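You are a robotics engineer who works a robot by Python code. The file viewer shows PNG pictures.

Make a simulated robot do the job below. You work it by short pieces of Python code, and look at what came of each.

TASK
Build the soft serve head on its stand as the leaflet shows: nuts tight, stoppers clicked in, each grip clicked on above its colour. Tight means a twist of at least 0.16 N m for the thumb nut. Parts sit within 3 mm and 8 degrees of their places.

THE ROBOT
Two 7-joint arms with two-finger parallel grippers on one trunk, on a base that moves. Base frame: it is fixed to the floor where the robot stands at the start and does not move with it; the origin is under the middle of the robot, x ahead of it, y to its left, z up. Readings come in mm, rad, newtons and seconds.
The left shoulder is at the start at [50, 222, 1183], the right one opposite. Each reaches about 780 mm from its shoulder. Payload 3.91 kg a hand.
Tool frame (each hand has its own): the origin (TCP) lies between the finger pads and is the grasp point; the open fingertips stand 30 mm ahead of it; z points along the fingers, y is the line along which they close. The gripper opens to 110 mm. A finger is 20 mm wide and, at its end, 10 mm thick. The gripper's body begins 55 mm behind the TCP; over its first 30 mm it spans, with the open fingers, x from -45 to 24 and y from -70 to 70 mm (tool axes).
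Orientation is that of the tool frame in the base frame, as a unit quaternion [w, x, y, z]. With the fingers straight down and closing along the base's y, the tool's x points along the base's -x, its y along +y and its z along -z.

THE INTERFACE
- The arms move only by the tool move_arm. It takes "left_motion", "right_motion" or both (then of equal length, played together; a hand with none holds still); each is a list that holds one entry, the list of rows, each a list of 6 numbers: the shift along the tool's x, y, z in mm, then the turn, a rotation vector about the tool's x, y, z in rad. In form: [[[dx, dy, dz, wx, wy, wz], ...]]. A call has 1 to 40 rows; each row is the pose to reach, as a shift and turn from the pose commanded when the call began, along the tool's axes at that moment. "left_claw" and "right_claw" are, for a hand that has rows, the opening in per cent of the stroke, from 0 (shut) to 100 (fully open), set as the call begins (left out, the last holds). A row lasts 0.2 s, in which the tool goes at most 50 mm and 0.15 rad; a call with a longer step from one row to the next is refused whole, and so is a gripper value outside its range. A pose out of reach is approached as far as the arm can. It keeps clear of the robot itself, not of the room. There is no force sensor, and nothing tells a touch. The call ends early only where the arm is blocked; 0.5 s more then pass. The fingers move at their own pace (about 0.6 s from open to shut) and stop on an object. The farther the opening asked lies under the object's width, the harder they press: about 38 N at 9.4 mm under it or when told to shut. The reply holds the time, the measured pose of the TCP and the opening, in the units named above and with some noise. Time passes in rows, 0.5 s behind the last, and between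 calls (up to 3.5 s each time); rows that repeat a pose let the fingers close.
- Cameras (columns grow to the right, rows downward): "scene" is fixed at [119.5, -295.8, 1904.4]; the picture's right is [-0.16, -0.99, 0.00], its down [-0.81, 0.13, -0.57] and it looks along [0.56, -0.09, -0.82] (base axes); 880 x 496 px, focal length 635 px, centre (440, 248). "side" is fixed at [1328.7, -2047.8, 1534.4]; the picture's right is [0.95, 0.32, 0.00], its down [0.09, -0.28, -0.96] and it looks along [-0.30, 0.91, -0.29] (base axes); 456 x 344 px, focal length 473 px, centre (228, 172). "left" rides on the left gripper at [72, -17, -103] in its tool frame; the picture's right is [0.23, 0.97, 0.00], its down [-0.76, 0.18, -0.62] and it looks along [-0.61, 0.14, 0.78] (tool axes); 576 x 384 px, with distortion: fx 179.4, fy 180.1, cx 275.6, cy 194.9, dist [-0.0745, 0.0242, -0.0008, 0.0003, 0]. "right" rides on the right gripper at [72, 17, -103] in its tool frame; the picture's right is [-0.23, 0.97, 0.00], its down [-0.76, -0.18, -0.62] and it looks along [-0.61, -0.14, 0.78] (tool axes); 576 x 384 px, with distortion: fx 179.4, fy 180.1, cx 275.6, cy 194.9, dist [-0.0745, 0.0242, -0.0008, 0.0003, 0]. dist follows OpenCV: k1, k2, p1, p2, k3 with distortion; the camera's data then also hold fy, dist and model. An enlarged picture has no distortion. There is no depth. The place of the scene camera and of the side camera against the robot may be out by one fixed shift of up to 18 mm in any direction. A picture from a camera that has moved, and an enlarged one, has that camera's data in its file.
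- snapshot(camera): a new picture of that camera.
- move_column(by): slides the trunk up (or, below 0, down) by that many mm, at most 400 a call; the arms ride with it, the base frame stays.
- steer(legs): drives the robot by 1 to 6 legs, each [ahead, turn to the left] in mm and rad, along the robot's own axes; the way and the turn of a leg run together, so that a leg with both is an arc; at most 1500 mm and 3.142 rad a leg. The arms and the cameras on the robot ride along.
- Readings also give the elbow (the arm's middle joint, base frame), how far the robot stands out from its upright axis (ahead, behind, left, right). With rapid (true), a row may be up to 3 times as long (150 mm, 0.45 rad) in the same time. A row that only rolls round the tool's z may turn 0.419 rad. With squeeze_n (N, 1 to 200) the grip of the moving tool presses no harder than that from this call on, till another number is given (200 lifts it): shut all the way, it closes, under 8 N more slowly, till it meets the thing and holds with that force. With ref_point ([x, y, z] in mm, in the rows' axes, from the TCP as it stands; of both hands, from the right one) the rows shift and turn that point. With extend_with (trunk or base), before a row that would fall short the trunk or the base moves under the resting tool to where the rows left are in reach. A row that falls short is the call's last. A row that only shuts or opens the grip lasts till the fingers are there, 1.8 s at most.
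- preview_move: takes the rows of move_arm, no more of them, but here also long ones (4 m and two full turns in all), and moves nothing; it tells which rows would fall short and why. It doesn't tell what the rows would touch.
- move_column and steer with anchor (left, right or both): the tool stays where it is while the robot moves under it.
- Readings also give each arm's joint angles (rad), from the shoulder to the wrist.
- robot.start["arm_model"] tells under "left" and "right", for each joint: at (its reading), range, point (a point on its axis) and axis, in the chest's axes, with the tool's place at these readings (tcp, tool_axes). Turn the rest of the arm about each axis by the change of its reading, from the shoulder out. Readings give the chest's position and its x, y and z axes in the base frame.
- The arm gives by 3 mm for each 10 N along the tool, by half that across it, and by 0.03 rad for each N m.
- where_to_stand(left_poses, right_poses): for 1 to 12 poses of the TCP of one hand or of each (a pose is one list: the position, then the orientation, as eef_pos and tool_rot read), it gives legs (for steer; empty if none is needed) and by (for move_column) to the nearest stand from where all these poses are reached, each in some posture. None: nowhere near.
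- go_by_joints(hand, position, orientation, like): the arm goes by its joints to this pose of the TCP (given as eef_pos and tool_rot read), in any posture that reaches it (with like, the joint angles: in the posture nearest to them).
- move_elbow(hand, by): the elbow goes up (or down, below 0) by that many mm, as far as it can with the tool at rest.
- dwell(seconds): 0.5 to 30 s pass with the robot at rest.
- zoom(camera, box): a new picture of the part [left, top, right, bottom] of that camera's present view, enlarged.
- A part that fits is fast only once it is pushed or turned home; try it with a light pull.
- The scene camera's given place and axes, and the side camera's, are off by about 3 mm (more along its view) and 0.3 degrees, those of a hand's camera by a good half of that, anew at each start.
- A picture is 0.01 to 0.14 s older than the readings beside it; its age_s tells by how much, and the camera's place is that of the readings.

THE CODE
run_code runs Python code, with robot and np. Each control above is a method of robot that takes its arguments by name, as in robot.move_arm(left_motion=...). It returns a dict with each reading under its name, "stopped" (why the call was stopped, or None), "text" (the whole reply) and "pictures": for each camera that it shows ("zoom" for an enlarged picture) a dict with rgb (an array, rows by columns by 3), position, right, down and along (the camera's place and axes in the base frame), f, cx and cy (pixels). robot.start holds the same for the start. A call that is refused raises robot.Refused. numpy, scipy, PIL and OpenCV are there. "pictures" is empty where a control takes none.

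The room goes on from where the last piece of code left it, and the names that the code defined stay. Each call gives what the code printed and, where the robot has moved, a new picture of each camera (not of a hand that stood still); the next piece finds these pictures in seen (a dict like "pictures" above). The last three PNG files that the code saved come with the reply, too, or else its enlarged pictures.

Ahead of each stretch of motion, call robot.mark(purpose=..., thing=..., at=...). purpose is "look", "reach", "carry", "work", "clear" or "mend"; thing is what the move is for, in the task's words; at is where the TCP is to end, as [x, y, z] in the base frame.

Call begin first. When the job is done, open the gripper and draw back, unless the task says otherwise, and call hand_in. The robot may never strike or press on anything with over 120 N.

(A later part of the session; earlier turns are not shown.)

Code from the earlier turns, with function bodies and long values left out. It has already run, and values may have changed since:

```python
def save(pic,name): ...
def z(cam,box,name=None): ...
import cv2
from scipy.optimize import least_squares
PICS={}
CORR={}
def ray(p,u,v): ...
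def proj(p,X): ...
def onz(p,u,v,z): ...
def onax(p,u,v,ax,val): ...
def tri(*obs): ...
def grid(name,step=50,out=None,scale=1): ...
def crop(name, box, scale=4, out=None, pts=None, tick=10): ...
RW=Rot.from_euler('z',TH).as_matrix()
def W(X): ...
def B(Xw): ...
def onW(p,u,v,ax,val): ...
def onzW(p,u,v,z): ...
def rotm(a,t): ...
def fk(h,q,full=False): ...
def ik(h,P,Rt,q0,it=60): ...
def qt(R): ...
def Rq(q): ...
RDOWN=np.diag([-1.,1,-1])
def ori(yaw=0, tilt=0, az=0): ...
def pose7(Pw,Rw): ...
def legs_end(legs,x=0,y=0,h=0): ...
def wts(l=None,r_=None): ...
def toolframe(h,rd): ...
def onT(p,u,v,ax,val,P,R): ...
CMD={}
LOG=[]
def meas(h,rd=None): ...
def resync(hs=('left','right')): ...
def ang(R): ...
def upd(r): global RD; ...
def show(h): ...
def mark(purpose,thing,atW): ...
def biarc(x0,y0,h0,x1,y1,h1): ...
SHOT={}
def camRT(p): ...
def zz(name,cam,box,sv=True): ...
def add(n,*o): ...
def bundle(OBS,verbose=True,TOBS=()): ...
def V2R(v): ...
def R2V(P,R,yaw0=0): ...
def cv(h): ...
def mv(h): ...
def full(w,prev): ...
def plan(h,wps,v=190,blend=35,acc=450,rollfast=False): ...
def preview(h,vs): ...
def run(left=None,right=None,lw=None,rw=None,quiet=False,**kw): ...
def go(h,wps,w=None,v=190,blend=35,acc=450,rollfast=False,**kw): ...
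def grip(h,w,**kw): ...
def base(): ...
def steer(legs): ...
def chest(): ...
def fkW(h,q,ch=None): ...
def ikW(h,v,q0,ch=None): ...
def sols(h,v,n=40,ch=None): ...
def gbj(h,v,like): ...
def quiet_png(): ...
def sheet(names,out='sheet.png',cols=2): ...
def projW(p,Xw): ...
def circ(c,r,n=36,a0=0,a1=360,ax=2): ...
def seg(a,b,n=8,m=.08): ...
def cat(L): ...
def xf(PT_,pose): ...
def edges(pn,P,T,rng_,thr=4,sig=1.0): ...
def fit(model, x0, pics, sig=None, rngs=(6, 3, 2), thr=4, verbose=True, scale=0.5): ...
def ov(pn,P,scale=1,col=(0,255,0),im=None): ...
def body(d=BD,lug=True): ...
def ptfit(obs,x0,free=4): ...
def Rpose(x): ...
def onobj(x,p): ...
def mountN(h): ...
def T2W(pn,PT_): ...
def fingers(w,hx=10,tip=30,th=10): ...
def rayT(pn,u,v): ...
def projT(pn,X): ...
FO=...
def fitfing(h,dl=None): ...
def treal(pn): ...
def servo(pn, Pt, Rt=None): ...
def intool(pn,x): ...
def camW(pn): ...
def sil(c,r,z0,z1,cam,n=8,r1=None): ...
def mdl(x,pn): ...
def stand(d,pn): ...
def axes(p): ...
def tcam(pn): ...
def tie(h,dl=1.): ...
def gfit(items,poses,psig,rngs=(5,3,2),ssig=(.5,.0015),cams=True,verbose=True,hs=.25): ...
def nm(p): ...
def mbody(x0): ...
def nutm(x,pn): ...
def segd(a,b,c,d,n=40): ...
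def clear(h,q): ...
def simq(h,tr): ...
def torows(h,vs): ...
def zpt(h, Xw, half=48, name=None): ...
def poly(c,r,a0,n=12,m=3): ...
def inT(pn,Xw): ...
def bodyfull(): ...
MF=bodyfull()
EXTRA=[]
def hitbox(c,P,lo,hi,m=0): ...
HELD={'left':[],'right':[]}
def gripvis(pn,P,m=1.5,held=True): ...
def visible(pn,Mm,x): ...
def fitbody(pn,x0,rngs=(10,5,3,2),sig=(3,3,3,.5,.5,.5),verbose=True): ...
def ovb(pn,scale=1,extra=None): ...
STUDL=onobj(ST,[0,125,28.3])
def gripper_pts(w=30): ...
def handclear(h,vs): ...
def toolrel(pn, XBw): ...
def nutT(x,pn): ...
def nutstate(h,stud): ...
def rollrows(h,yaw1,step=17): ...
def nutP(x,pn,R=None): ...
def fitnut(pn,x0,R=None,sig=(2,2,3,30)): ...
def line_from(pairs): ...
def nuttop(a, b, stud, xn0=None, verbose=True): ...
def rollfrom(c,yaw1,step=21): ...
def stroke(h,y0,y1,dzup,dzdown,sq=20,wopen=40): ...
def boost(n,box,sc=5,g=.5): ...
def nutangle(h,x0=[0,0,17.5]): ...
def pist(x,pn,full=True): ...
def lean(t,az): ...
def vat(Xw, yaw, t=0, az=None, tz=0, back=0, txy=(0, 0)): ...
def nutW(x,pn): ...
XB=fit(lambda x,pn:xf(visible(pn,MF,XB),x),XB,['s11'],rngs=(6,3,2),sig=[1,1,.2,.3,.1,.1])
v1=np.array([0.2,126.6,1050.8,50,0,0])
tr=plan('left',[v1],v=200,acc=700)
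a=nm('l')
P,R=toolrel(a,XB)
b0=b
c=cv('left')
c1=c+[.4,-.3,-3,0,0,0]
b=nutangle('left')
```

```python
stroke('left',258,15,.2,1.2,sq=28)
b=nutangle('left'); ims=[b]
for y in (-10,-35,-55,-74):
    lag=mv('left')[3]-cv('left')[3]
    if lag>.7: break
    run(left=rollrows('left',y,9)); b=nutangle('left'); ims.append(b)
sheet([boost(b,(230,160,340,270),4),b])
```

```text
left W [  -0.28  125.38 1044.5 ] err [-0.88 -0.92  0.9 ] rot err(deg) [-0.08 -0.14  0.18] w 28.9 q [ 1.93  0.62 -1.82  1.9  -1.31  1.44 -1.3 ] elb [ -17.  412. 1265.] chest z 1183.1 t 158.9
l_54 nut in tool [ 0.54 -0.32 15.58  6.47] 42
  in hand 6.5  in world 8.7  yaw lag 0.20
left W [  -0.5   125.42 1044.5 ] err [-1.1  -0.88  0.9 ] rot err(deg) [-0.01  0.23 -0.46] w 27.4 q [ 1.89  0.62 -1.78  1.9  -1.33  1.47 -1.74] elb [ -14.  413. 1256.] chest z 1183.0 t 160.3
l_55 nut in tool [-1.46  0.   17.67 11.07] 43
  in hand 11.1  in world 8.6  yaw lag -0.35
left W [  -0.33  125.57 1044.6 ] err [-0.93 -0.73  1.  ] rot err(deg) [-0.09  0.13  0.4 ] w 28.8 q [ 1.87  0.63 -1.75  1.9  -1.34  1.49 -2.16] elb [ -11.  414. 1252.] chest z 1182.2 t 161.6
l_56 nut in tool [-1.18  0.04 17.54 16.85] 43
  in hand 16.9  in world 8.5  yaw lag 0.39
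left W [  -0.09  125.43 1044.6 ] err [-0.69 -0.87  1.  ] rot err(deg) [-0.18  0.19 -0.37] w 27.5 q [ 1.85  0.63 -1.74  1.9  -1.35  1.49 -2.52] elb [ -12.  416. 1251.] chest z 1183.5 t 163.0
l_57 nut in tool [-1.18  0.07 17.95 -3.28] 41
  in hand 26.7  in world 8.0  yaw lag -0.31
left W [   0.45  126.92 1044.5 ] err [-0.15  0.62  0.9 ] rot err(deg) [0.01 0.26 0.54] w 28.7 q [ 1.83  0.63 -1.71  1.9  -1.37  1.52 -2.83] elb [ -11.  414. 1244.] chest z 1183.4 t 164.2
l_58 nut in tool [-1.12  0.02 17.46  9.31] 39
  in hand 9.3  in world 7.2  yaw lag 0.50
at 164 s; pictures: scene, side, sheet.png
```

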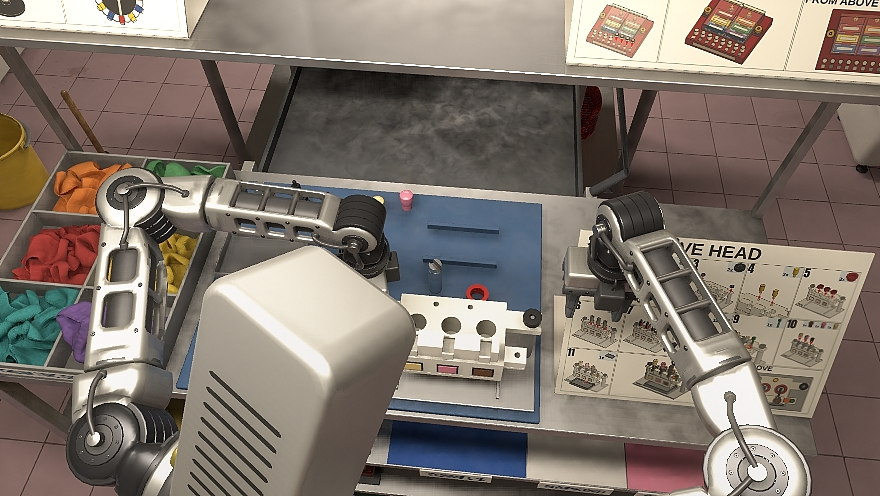

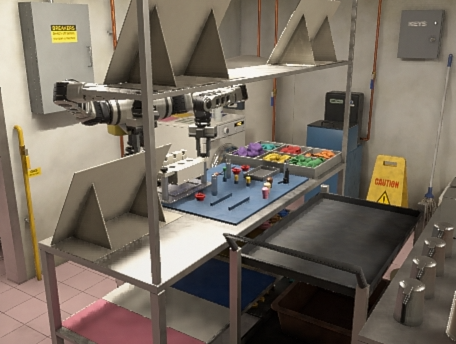

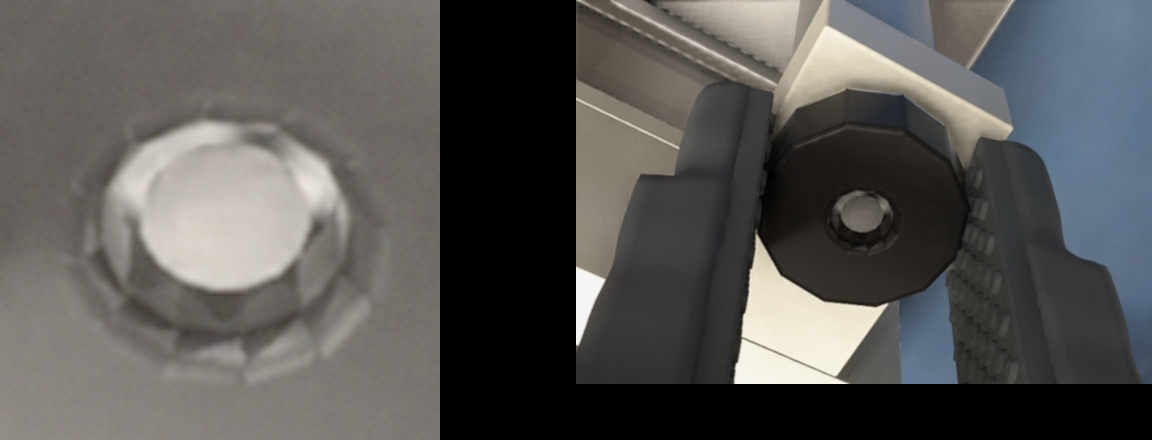

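```python
stroke('left',-25,-50,.8,.3,sq=200); b=nutangle('left')
print([round(R2V(*meas('left',l),0)[3],2) for l in LOG[-2:]])
```

```text
left W [   0.19  126.74 1044.8 ] err [-0.41  0.44  0.7 ] rot err(deg) [0.   0.   0.32] w 28.7 q [ 1.87  0.62 -1.75  1.9  -1.34  1.5  -2.42] elb [ -16.  411. 1257.] chest z 1182.4 t 167.6
l_59 nut in tool [-0.93  0.09 18.78  7.87] 38
  in hand 7.9  in world 2.6  yaw lag 0.42
[np.float64(-24.93), np.float64(-49.68)]
at 168 s; pictures: scene, left, side, 284_zoom.png
```

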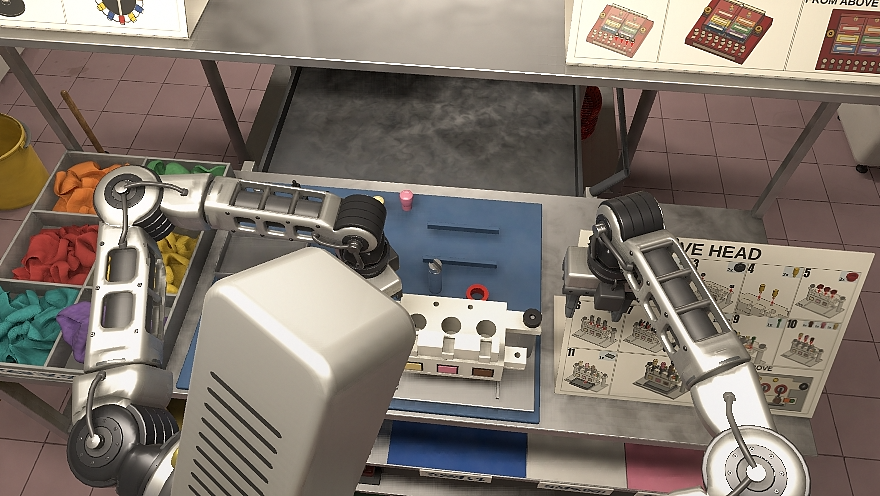

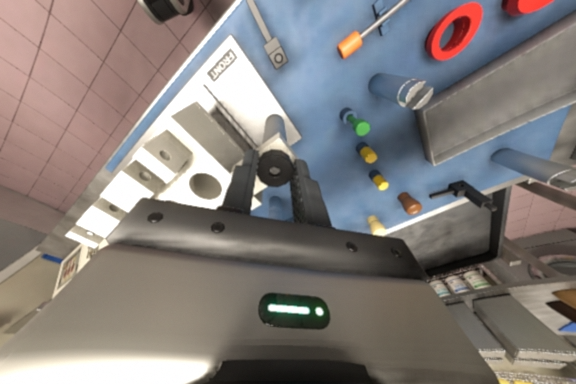

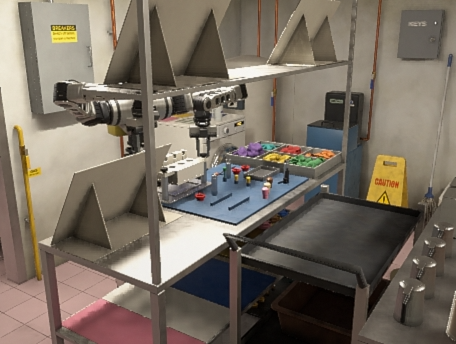

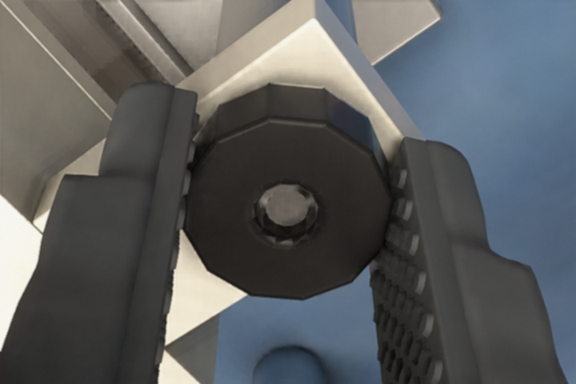

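```python
def cylm(x,pn,r,h0,h1,top=True,rt=None):
    cam=camW(pn); L=[sil(x[:2],r,x[2]-h1,x[2]-h0,cam,10)]
    if top:
        az=np.degrees(np.arctan2(x[1]-cam[1],x[0]-cam[0])); L.append(circ(x[:3],rt or r,20,az-80,az+80))
    return cat(L)
y1=zpt('left',[112,212,915],48); y2=zpt('side',[140,212,915],30)
xy1=fit(lambda x,pn:cylm(x,pn,x[3],2,16),[111,212,924.5,7],['s1','l4','r4',y1,y2],sig=[3,3,3,1])
xy2=fit(lambda x,pn:cylm(x,pn,x[3],2,16),[171.5,213,924.5,7],['s3','l4','r4',y1,y2],sig=[3,3,3,1])
EXTRA.append(([-15,110,0],[15,140,15])); HELD['left']=[]
mark('clear','thumb nut',[0,127,1085]); grip('left',36,quiet=True)
mark('reach','stopper',[xy1[0],xy1[1],xy1[2]+13])
c=cv('left')
go('left',[c+[0,0,35,0,0,0],[xy1[0]-10,xy1[1]-3,1060,0],[xy1[0],xy1[1],1010],[xy1[0],xy1[1],972]],blend=[15,45,10,0],v=[120,220,170,120])
a=zpt('left',xy1[:3]-[0,0,8],48)
x=fit(lambda x,pn:cylm(x,pn,x[3],2,16),xy1,[a],sig=[3,3,.2,.5],rngs=(14,6,3)); print(tcam(a)[0])
sheet([ov(a,cylm(x,a,x[3],2,16)[0]),ov(y1,np.r_[cylm(xy1,y1,7,2,16)[0],cylm(xy2,y1,7,2,16)[0]]),ov(y2,np.r_[cylm(xy1,y2,7,2,16)[0],cylm(xy2,y2,7,2,16)[0]])])
```

```text
fit [109.54 212.11 926.91   7.56] | s1 37/40 med 0.15; l4 30/40 med 0.75; r4 40/40 med 0.36; l_60 2/40 med 1.27; s_61 29/40 med 0.43
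fit [169.3  212.38 926.91   7.69] | s3 39/40 med 0.15; l4 30/40 med 0.76; r4 40/40 med 0.22; l_60 2/40 med 1.41; s_61 28/40 med 0.38
left W [109.   211.95 971.5 ] err [-0.54 -0.17 -0.5 ] rot err(deg) [-0.01  0.11  0.02] w 35.6 q [ 1.75  0.8  -1.9   1.64 -1.46  1.37 -1.99] elb [ -21.  463. 1216.] chest z 1183.9 t 171.4
fit [110.94 212.12 926.91   7.95] | l_62 35/40 med 0.23
[110.1  212.37 971.99]
at 171 s; pictures: scene, left, side, sheet.png
```

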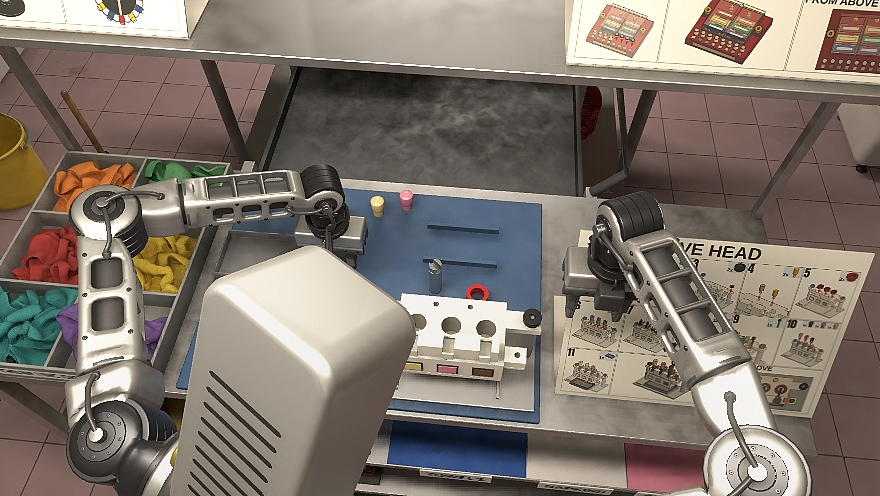

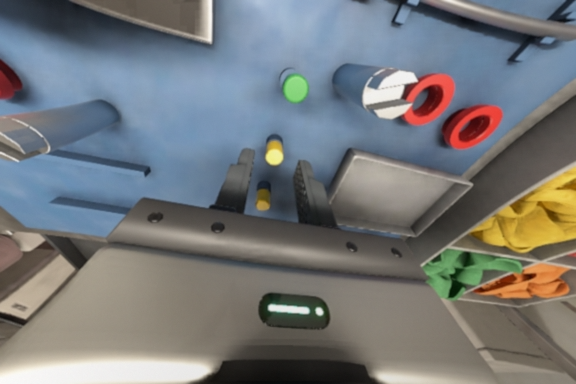

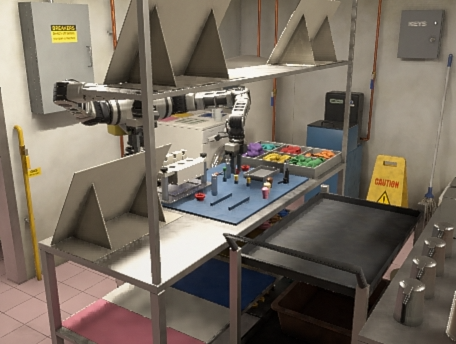

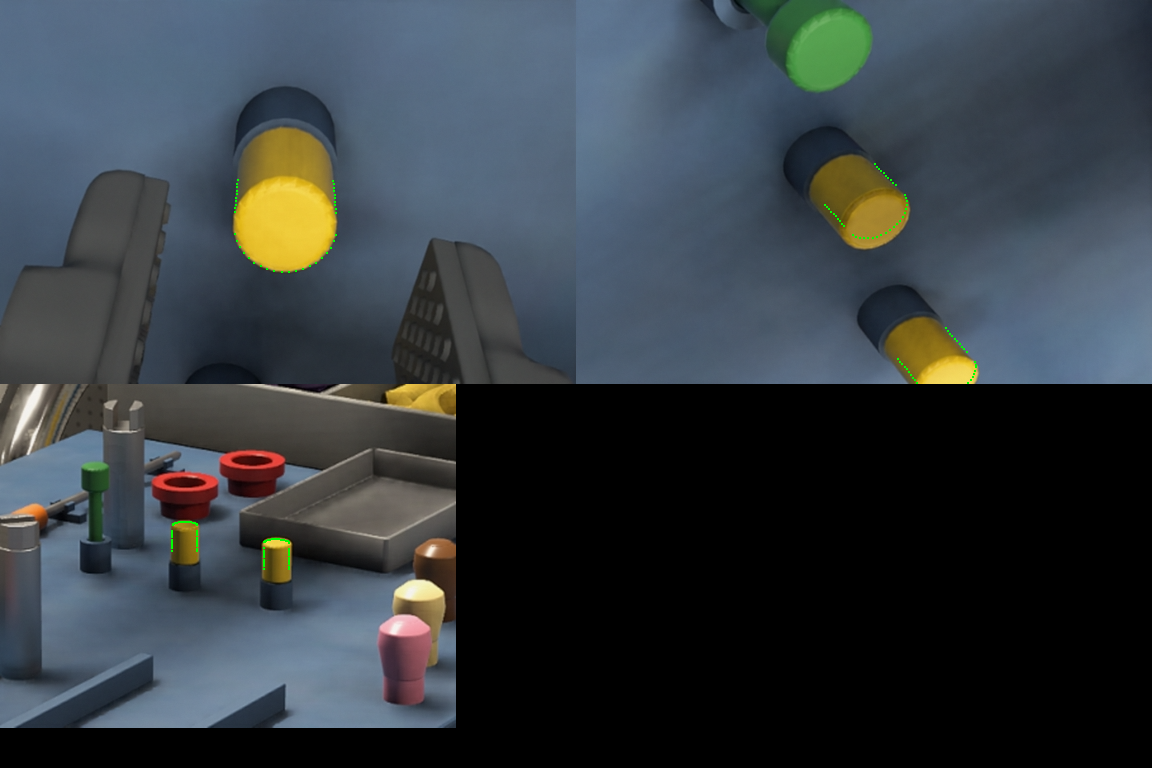

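```python
FO['left']+=[('l_62',35.6,-1,1,168,180),('l_62',35.6,1,1,431,238),('l_62',35.6,1,-1,393,357),('l_51',40.6,-1,1,154,81),('l_51',40.6,1,1,445,146),('l_51',40.6,1,-1,407,265),('l_42',42,-1,1,296/1.5,270/1.5),('l_42',42,1,1,592/1.5,335/1.5),('l_42',42,1,-1,555/1.5,440/1.5)]
FO['right']+=[('r_12',48.2,-1,1,236/1.5,346/1.5),('r_12',48.2,-1,-1,280/1.5,460/1.5),('r_12',48.2,1,1,598/1.5,268/1.5)]
def f(x):
    r=[]
    for i,h in enumerate(('left','right')):
        for pn,w,sy,sx,u,v in FO[h]: r.append(projT(pn,np.array([sx*x[6],sy*(w/2+x[7]),30])+x[3*i:3*i+3])-[u,v])
    return np.concatenate(r)
s=least_squares(f,[0,0,0,0,0,0,9.7,1],loss='soft_l1'); print(s.x); print(s.fun.reshape(-1,2).T.round(1))
print(np.sqrt(np.diag(np.linalg.inv(s.jac.T@s.jac))))
print(CORR['left'],CORR['right'])
```

```text
[-0.08 -0.09 -0.59  0.05  0.09 -0.01  9.7   0.93]
[[ -0.1  -2.5  -0.3   1.2  -0.3   2.6   1.    0.6   0.1  -1.3  -0.1  -0.5  -1.8   0.3  -0.4   0.4  -0.1  -0.7   0.3   1.9   1.5  -1.2  -0.8  -0.1]
 [  0.9   6.   -2.1   0.5   1.   -0.2  -5.5   1.7  -1.3 -11.3   0.6  -0.6   0.9   0.6   0.7  -0.4  -3.3  -1.2   1.2  -1.    2.   -0.1   0.1   0.3]]
[0.32 0.1  0.59 0.25 0.09 0.43 0.09 0.13]
(array([ 0.35,  0.67, -1.18]), array([-0., -0., -0.])) (array([ 1.32, -1.49,  0.32]), array([-0.,  0.,  0.]))
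at 171 s; pictures: none, as the robot has not moved
```

```python
for i,h in enumerate(('left','right')):
    A,c=mountN(h); CORR[h]=(CORR[h][0]-A@s.x[3*i:3*i+3],CORR[h][1])
def stopm(x,pn,r=8.,H=22.):
    cam=camW(pn); az=np.degrees(np.arctan2(x[1]-cam[1],x[0]-cam[0]))
    return cat([sil(x[:2],r,x[2]-H+2,x[2]-2,cam,12),circ([x[0],x[1],x[2]-.35],r-.35,20,az-75,az+75)])
x=fit(stopm,[110.5,212,927.7],[a],sig=[3,3,.2],rngs=(10,5,2))
vg=servo(a,[x[0],x[1],939.5]); print(vg)
go('left',[vg],v=80); grip('left',0,squeeze_n=200)
b=nm('l'); zz(b,'left',[225,125,325,192],sv=False)
def stopm2(x,pn,r=8.,H=22.):
    cam=camW(pn); az=np.degrees(np.arctan2(x[1]-cam[1],x[0]-cam[0]))
    return cat([circ([x[0],x[1],x[2]-.35],r-.35,30,az-85,az+85)])
x2=fit(stopm2,x,[b],sig=[3,3,.01],rngs=(14,6,2)); STP=inT(b,x2); print(STP,tcam(b)[0])
sheet([ov(b,stopm(x2,b)[0],scale=1.5)],cols=1)
```

```text
fit [110.87 212.21 927.3 ] | l_62 38/44 med 0.19
[110.31 211.96 939.51   0.    -0.     0.  ]
left W [111.18 209.94 939.7 ] err [ 0.87 -2.02  0.19] rot err(deg) [-0.01  0.11  0.02] w 35.6 q [ 1.69  0.79 -1.91  1.62 -1.5   1.31 -1.98] elb [ -19.  458. 1203.] chest z 1183.9 t 172.4
left W [110.34 211.58 941.5 ] err [ 0.02 -0.38  1.99] rot err(deg) [-0.01  0.11  0.02] w 14.4 q [ 1.69  0.79 -1.91  1.62 -1.5   1.31 -1.98] elb [ -19.  458. 1203.] chest z 1183.9 t 173.0
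fit [110.89 211.01 927.3 ] | l_63 19/30 med 0.24
[-0.84  0.01 13.75] [110.07 210.98 941.05]
at 173 s; pictures: scene, left, side, sheet.png
```

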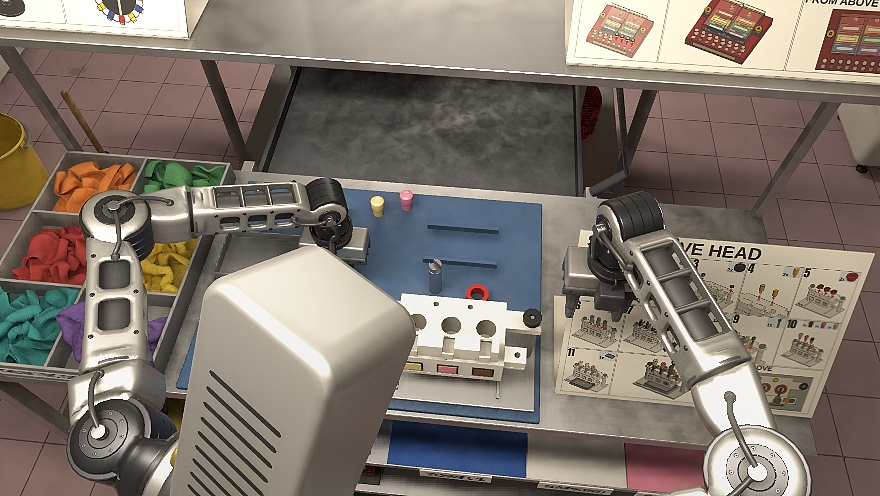

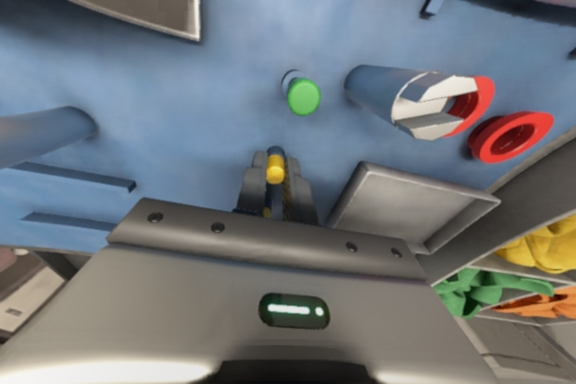

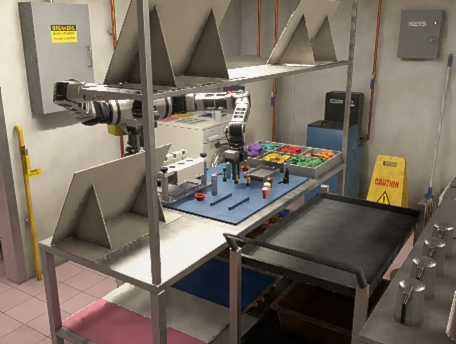

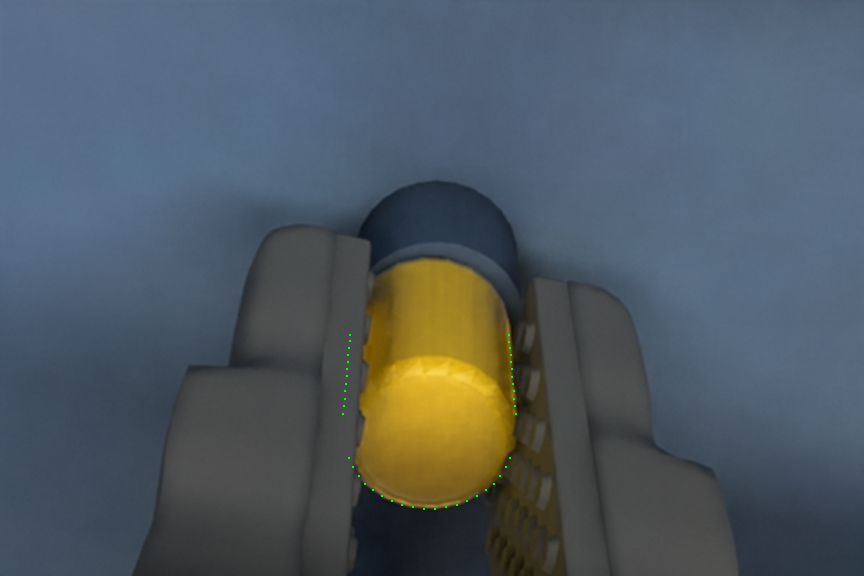

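```python
BIAS={'left':np.array([-.4,.1,-.6]),'right':np.array([0,.1,-.5])}
def usecmd(pn):
    # take the hand camera's place from the commanded pose (free air only)
    p=PICS[pn]; h=p['cam']; Pc,Rc=p.get('cmd',CMD[h]); A,c=mountN(h)
    Rn=A@(RW@Rc).T; cn=B(Pc+BIAS[h]+Rc@c)
    SHOT[p['shot']]=(cn-np.array(p['position'],float),ang(Rn@axes(p).T)); return pn
_zz=zz
def zz(name,cam,box,sv=False):
    p=_zz(name,cam,box,sv)
    if cam in('left','right'): p['cmd']=(CMD[cam][0].copy(),CMD[cam][1].copy()); usecmd(name)
    return p
usecmd(b); x2=fit(stopm2,[110,212,927.6],[b],sig=[3,3,.01],rngs=(14,6,2)); STP=inT(b,x2); print(STP,tcam(b)[0])
HOLER=onobj(XB,[16.05,-27.5,0]); HOLEL=onobj(XB,[16.05,27.5,0]); print(HOLER,HOLEL)
TIP=STP+[0,0,35]
vs=np.r_[HOLER+[0,0,9]-RDOWN@TIP-BIAS['left'],0,0,0]
mark('carry','stopper',vs[:3]-[0,0,22])
c=cv('left')
go('left',[c+[0,0,30,0,0,0],[95,170,1085],vs+[0,0,20,0,0,0],vs],blend=[12,60,14,0],v=[70,220,220,70])
HELD['left']=[([-9,-9,10],[9,9,48])]
def hover(h,box=None):
    a=nm(h[0]); zz(a,h,box or [70,10,480,283]); fitbody(a,XB); P,R=toolrel(a,XB); print('tool',P,'minus cmd',P-CMD[h][0],np.degrees(ang(R@CMD[h][1].T))); return a,P,R
a,P,R=hover('left'); print('tip - hole',P+R@TIP-HOLER)
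d_=zpt('side',HOLER+[0,0,15],30); b=nm('l'); zz(b,'left',[225,115,325,182]); s_=zpt('scene',HOLER+[0,0,15],50)
pts=np.array([P+R@STP,P+R@TIP,HOLER])
sheet([ovb(a),b,ov(d_,pts),ov(s_,pts)])
```

```text
fit [109.06 211.69 927.6 ] | l_63 20/30 med 0.25
[ 0.86 -0.36 11.31] [109.91 212.06 938.91]
[  17.25  -25.72 1009.28] [  17.08   29.28 1009.25]
left W [  17.96  -25.48 1066.7 ] err [-0.55 -0.02  1.51] rot err(deg) [-0.01  0.11  0.02] w 14.4 q [ 1.86  0.1  -1.74  1.27 -1.25  1.52 -1.65] elb [ -24.  259. 1263.] chest z 1182.5 t 176.0
fit [   1.75    2.43 1007.15    0.06    0.07   -0.17] | l_64 310/352 med 0.24
tool [  17.6   -25.92 1066.71] minus cmd [-0.91 -0.46  1.52] [-0.1   0.07  0.12]
tip - hole [-0.56 -0.65 11.12]
at 176 s; pictures: scene, left, side, sheet.png
```

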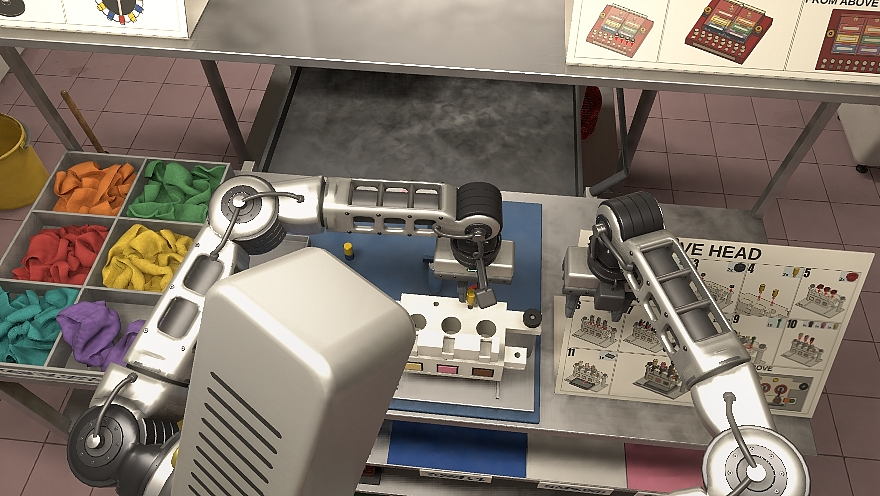

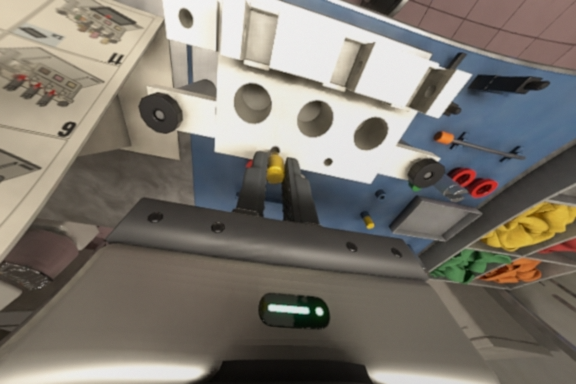

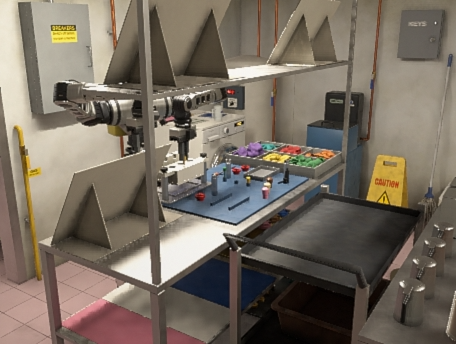

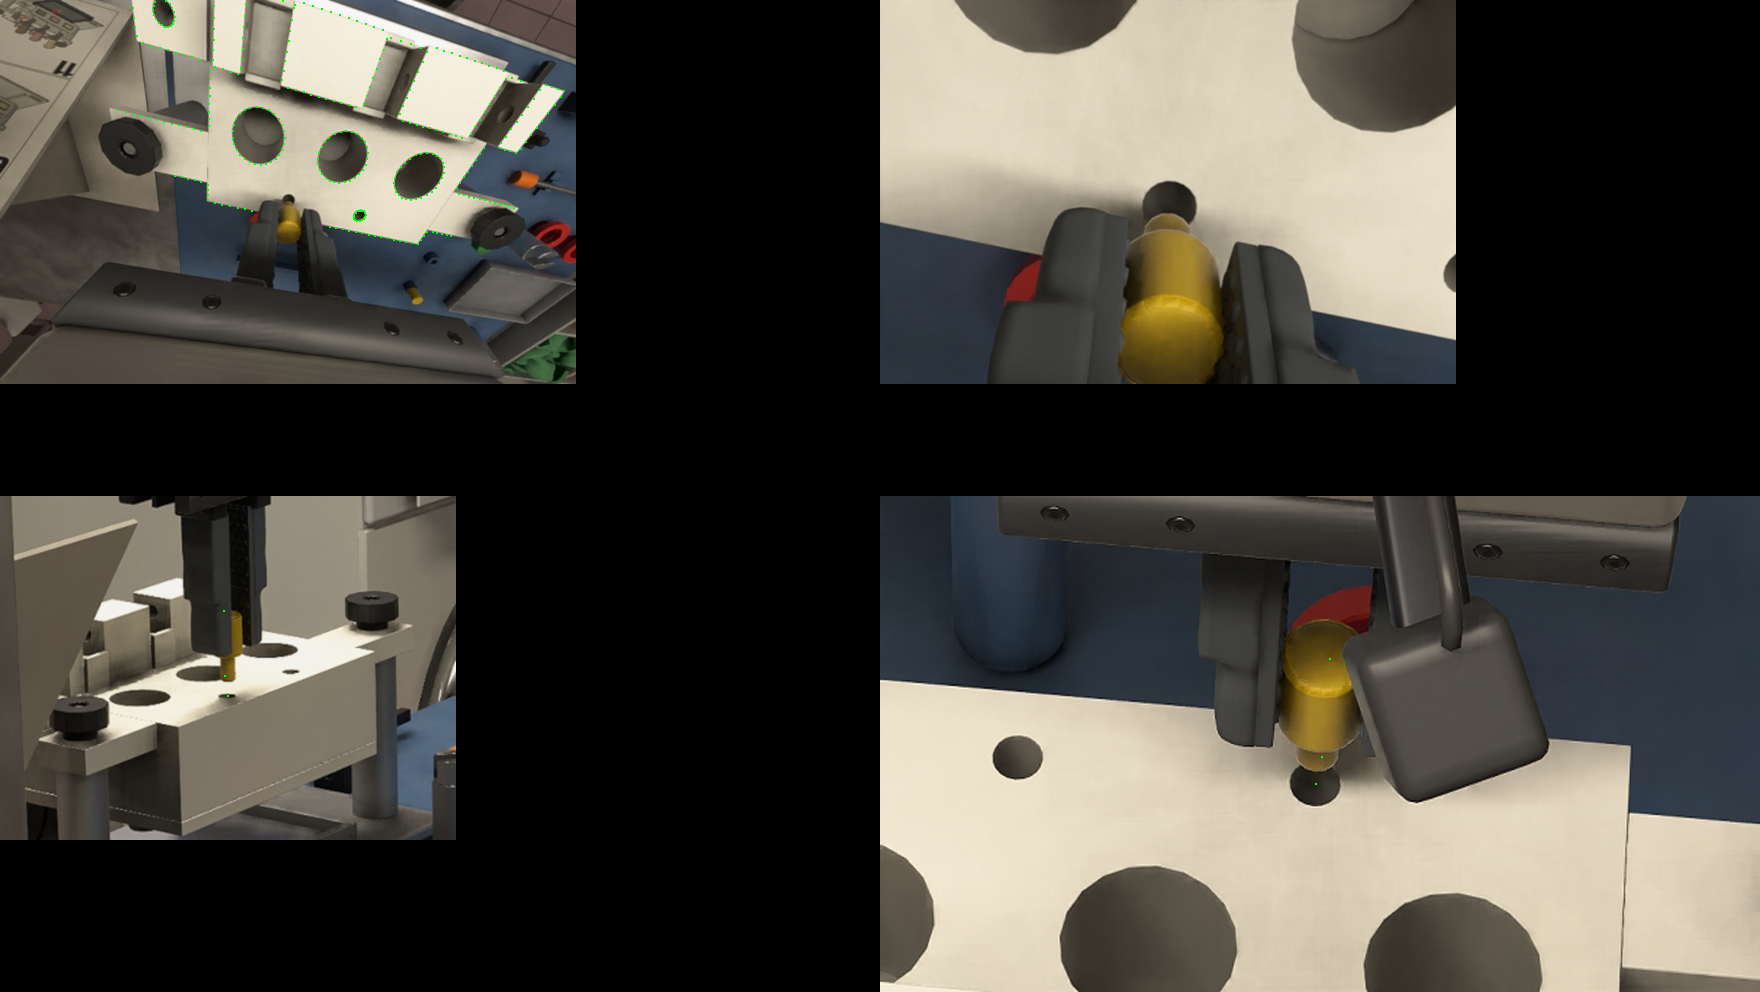

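```python
def zz(name,cam,box,sv=False):
    p=_zz(name,cam,box,sv)
    if cam in('left','right'): p['cmd']=(CMD[cam][0].copy(),CMD[cam][1].copy())
    return p
def lock(pn):
    # correct this shot so that the head appears at its calibrated place
    p=PICS[pn]; P,R=toolrel(pn,XB); A,c=mountN(p['cam'])
    SHOT[p['shot']]=(B(P+R@c)-np.array(p['position'],float),ang(A@(RW@R).T@axes(p).T)); p['xb']=XB.copy()
def hover(h,box=None):
    a=nm(h[0]); zz(a,h,box or [70,10,480,283]); fitbody(a,XB,rngs=(8,4,2,2)); lock(a); P,R=tcam(a)
    print('tool',P,'minus cmd',P-CMD[h][0],np.degrees(ang(R@CMD[h][1].T))); return a,P,R
lock(a)
def vis(pn,PT_,held=False):
    ok=gripvis(pn,PT_[0],m=.3,held=held); return ok
def pegm(x,pn):
    cam=camW(pn); az=np.degrees(np.arctan2(x[1]-cam[1],x[0]-cam[0]))+180
    if PICS[pn]['cam']=='side': return cat([sil(x[:2],x[3],x[2]+1,x[2]+10,cam,10),circ(x[:3],x[3],10,az-55,az+55)])
    return cat([circ(x[:3],x[3],16,az-85,az+85),circ([x[0],x[1],x[2]+x[4]],8,16,az-60,az+60)])
xp=fit(pegm,[17.7,-26,1017.8,3.9,13],[d_,b,s_],sig=[2,2,2,.5,2],rngs=(6,3,2)); print('tip - hole',xp[:3]-HOLER,inT(b,xp))
print(fit(lambda x,pn:xf(visible(pn,MF,XB),x),XB,[d_],sig=[1,1,1,.01,.01,.01],rngs=(3,2)))
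sheet([ov(n,pegm(xp,n)[0]) for n in(b,d_,s_)])
```

```text
fit [  18.23  -26.   1018.06    3.91   12.62] | s_65 27/30 med 0.11; l_66 16/32 med 0.36; s_67 7/32 med 0.57
tip - hole [ 0.98 -0.28  8.78] [-0.69  0.01 48.65]
fit [   1.59    1.22 1009.16    0.18    0.01   -0.1 ] | s_65 199/294 med 0.25
[   1.59    1.22 1009.16    0.18    0.01   -0.1 ]
at 176 s; pictures: sheet.png
```

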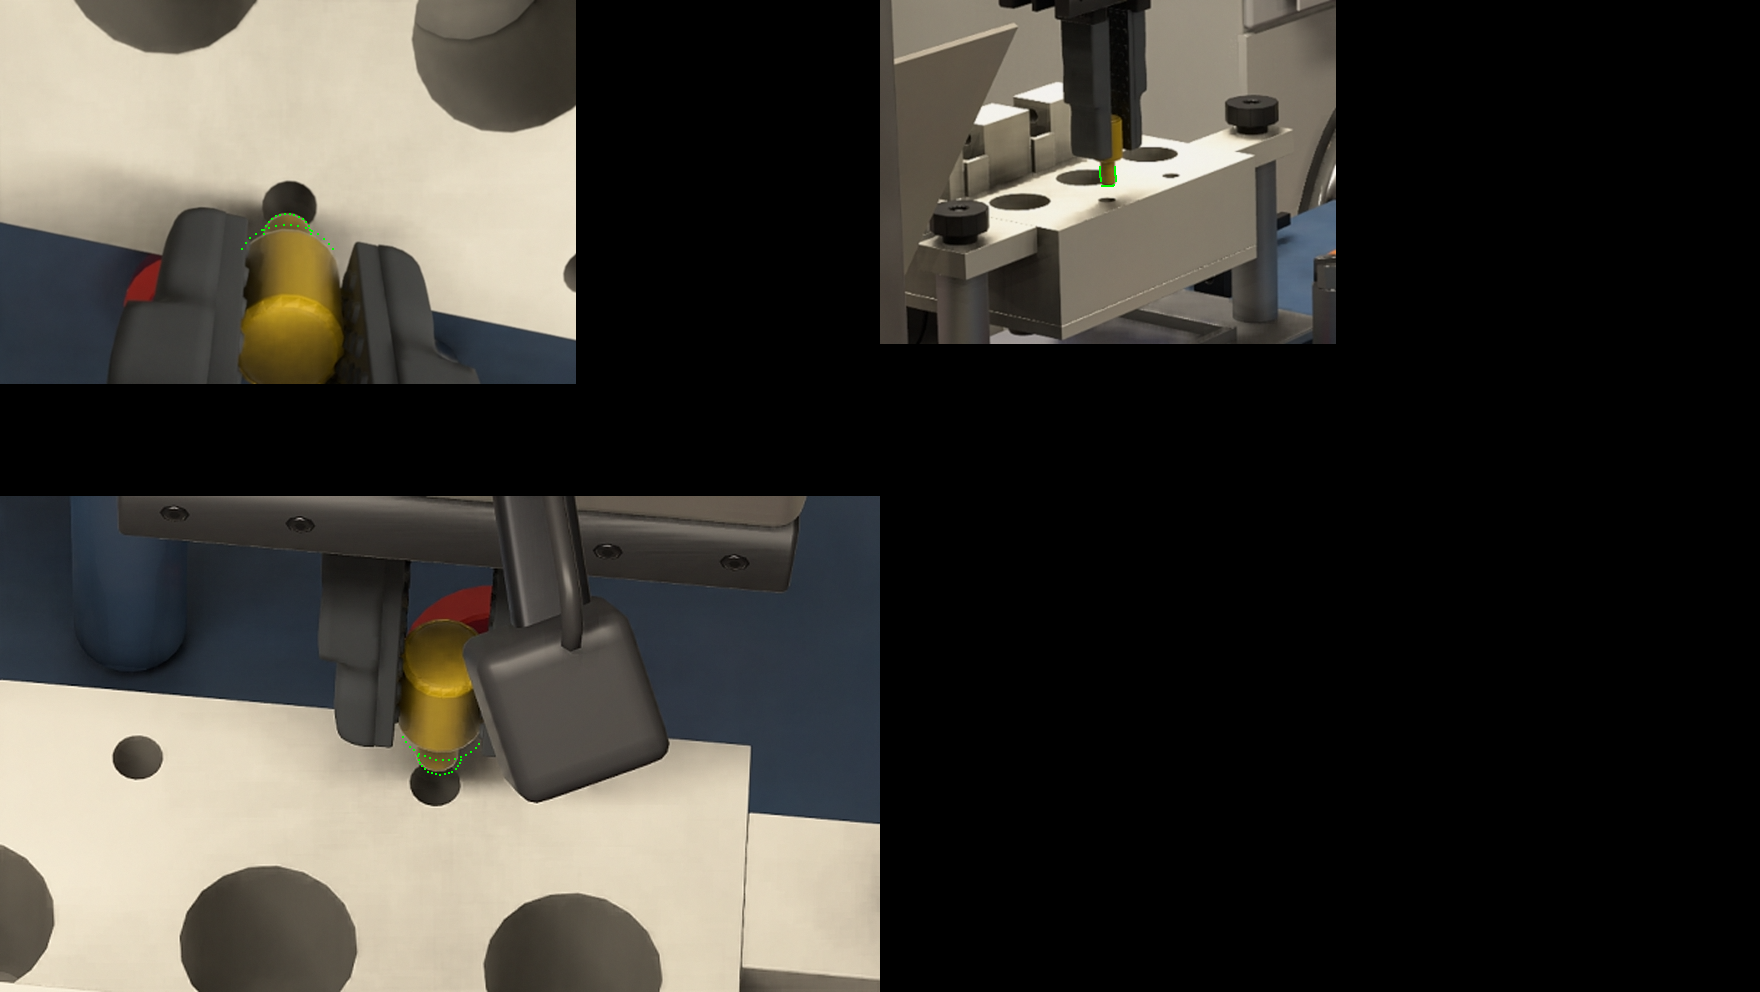

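```python
TIP=inT(b,xp)
mark('work','stopper',[HOLER[0],HOLER[1],1044])
c=cv('left'); go('left',[c+[-.9,.3,-4,0,0,0],c+[-.9,.3,-16,0,0,0]],v=30,blend=3)
a,P,R=hover('left'); t=P+R@TIP-HOLER; print('tip - hole',t)
if t[2]<-5:
    c=cv('left'); go('left',[c+[0,0,-(14+t[2])-5,0,0,0]],v=20)
    a,P,R=hover('left'); print('tip - hole',P+R@TIP-HOLER)
d_=zpt('side',HOLER+[0,0,15],30); b=nm('l'); zz(b,'left',[225,125,325,192]); s_=zpt('scene',HOLER+[0,0,15],50)
sheet([b,d_,s_])
```

```text
left W [  17.74  -25.44 1052.1 ] err [ 0.13 -0.28  2.91] rot err(deg) [-0.13  0.1   0.02] w 14.4 q [ 1.84  0.11 -1.76  1.3  -1.27  1.49 -1.63] elb [ -20.  260. 1257.] chest z 1182.5 t 177.3
fit [   1.55    2.23 1009.82    0.13    0.08   -0.04] | l_68 295/349 med 0.24
tool [  15.99  -24.99 1051.16] minus cmd [-1.62  0.17  1.97] [-0.2   0.02  0.1 ]
tip - hole [-0.59  0.56 -6.77]
left W [  17.88  -24.78 1044.3 ] err [0.27 0.38 7.34] rot err(deg) [-0.31 -0.27  0.13] w 14.4 q [ 1.82  0.1  -1.76  1.3  -1.29  1.48 -1.63] elb [ -21.  260. 1251.] chest z 1182.6 t 178.2
fit [   0.41    1.97 1009.06    0.17    0.06   -0.07] | l_69 285/349 med 0.25
tool [  16.53  -25.61 1044.72] minus cmd [-1.08 -0.45  7.76] [-0.38 -0.16  0.13]
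tip - hole [  0.11  -0.2  -13.2 ]
at 178 s; pictures: scene, left, side, sheet.png
```

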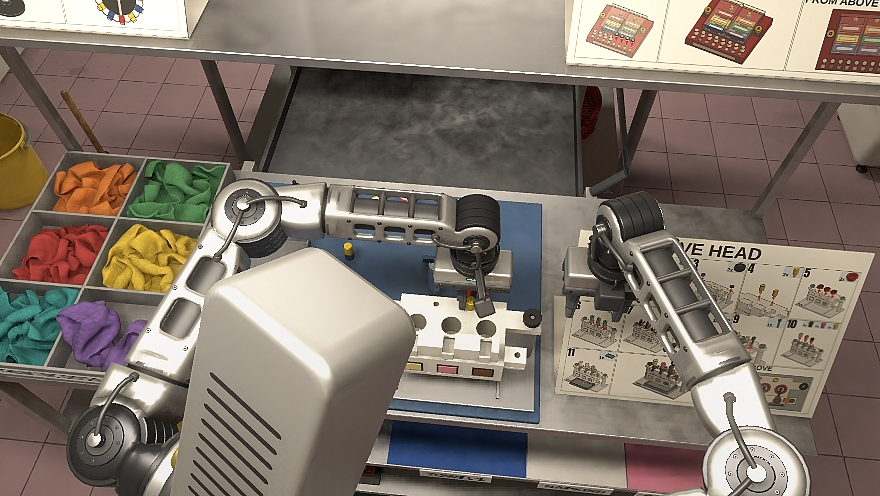

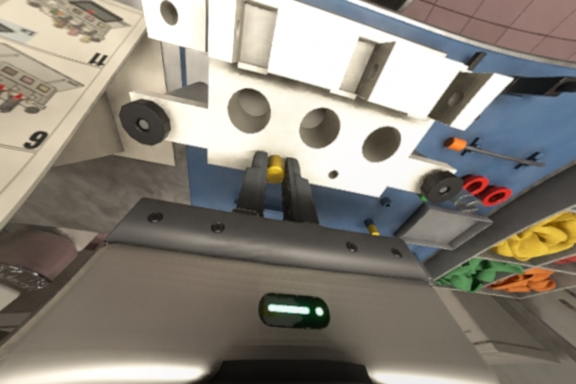

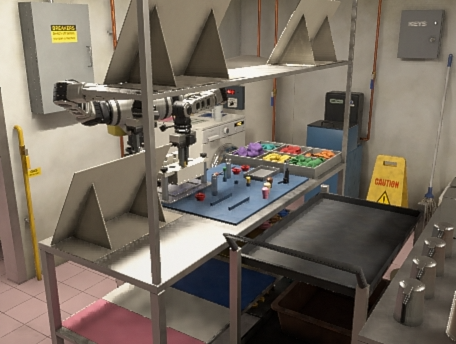

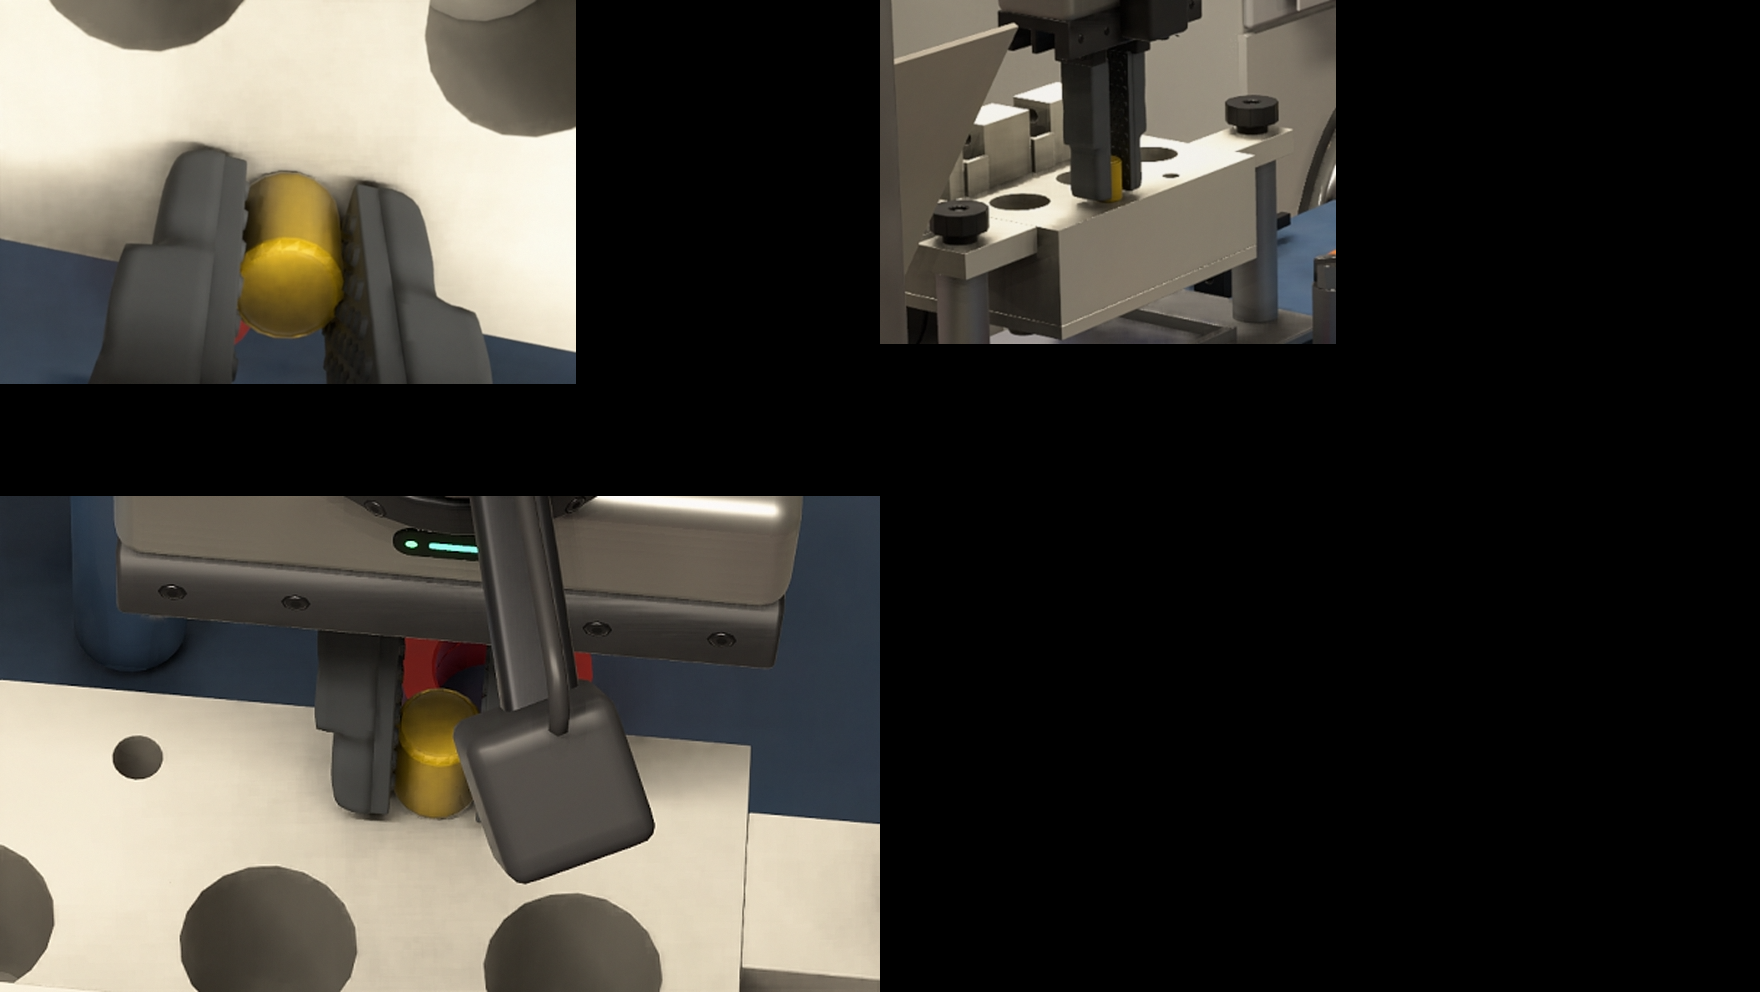

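```python
c=cv('left'); go('left',[c+[0,0,8.5,0,0,0]],v=25)
a,P,R=hover('left'); print('tip - hole',P+R@TIP-HOLER)
d2=zpt('side',HOLER+[0,0,15],30); b2=nm('l'); zz(b2,'left',[225,125,325,192])
def up(n,box,sc=4):
    l,t,r,b_=box; return cv2.resize(PICS[n]['rgb'][t:b_,l:r],None,fx=sc,fy=sc,interpolation=cv2.INTER_CUBIC)
sheet([b,b2,up(d_,(170,135,290,225)),up(d2,(170,135,290,225))])
```

```text
left W [  18.02  -24.95 1044.3 ] err [ 0.42  0.21 -1.16] rot err(deg) [0.   0.   0.25] w 14.4 q [ 1.83  0.1  -1.78  1.31 -1.27  1.47 -1.63] elb [ -20.  261. 1261.] chest z 1184.8 t 178.8
fit [   1.85    0.96 1008.97    0.16    0.1    -0.05] | l_73 285/349 med 0.26
tool [  16.59  -25.68 1044.74] minus cmd [-1.02 -0.52 -0.72] [-0.26 -0.07  0.15]
tip - hole [  0.09  -0.17 -13.19]
at 179 s; pictures: scene, side, sheet.png
```

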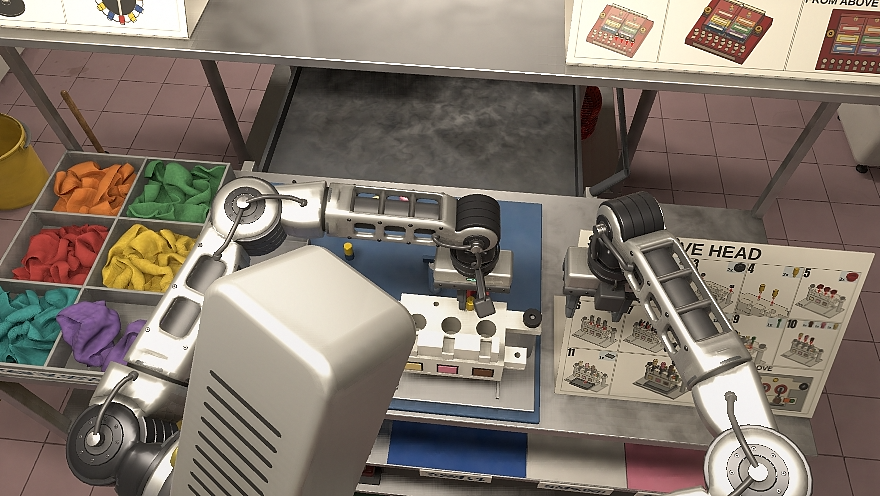

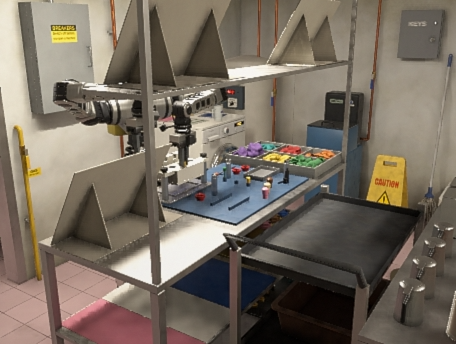

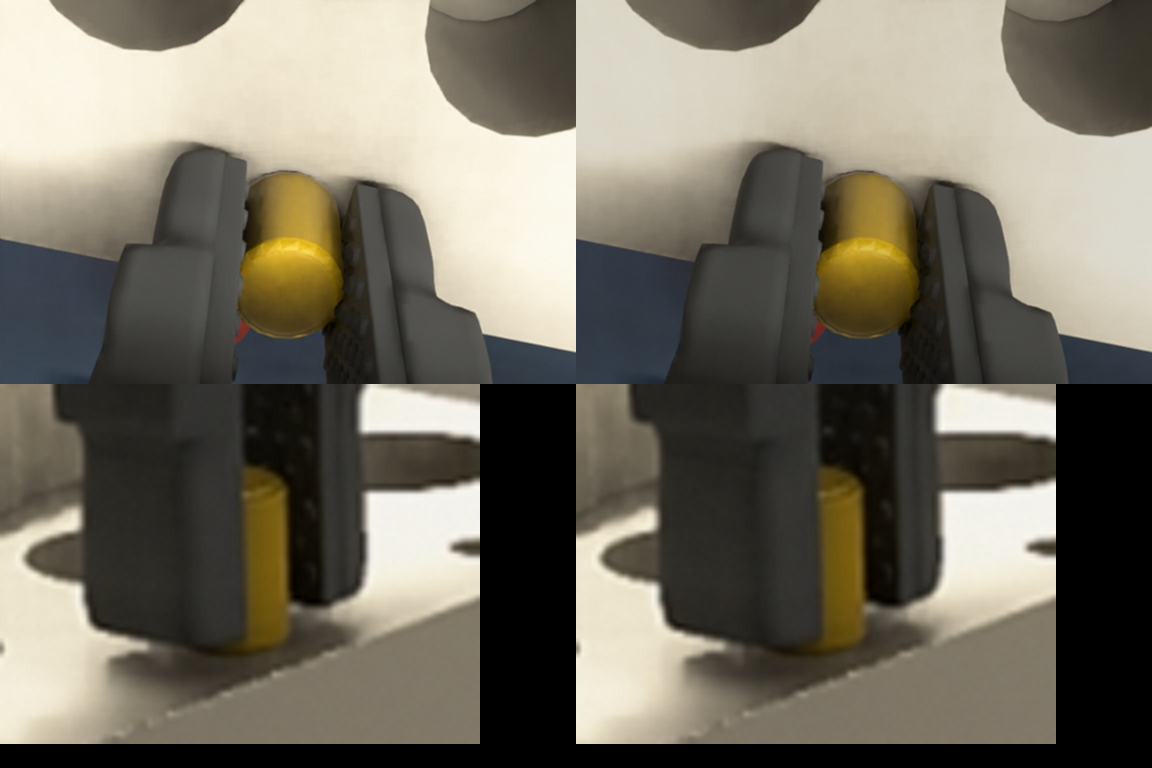

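```python
c=cv('left'); run(left=[c+[0,0,1.5,0,0,0]])
a,P,R=hover('left'); print('tip - hole',P+R@TIP-HOLER)
```

```text
left W [  18.12  -24.92 1044.4 ] err [ 0.51  0.24 -2.56] rot err(deg) [-0.13  0.1   0.13] w 14.4 q [ 1.83  0.1  -1.78  1.31 -1.27  1.47 -1.63] elb [ -20.  261. 1261.] chest z 1184.8 t 179.2
fit [   1.87    0.89 1008.97    0.15    0.08   -0.01] | l_76 280/349 med 0.25
tool [  16.63  -25.7  1044.73] minus cmd [-0.98 -0.54 -2.22] [-0.22 -0.02  0.11]
tip - hole [  0.08  -0.16 -13.19]
at 179 s; pictures: scene, side, 318_zoom.png
```

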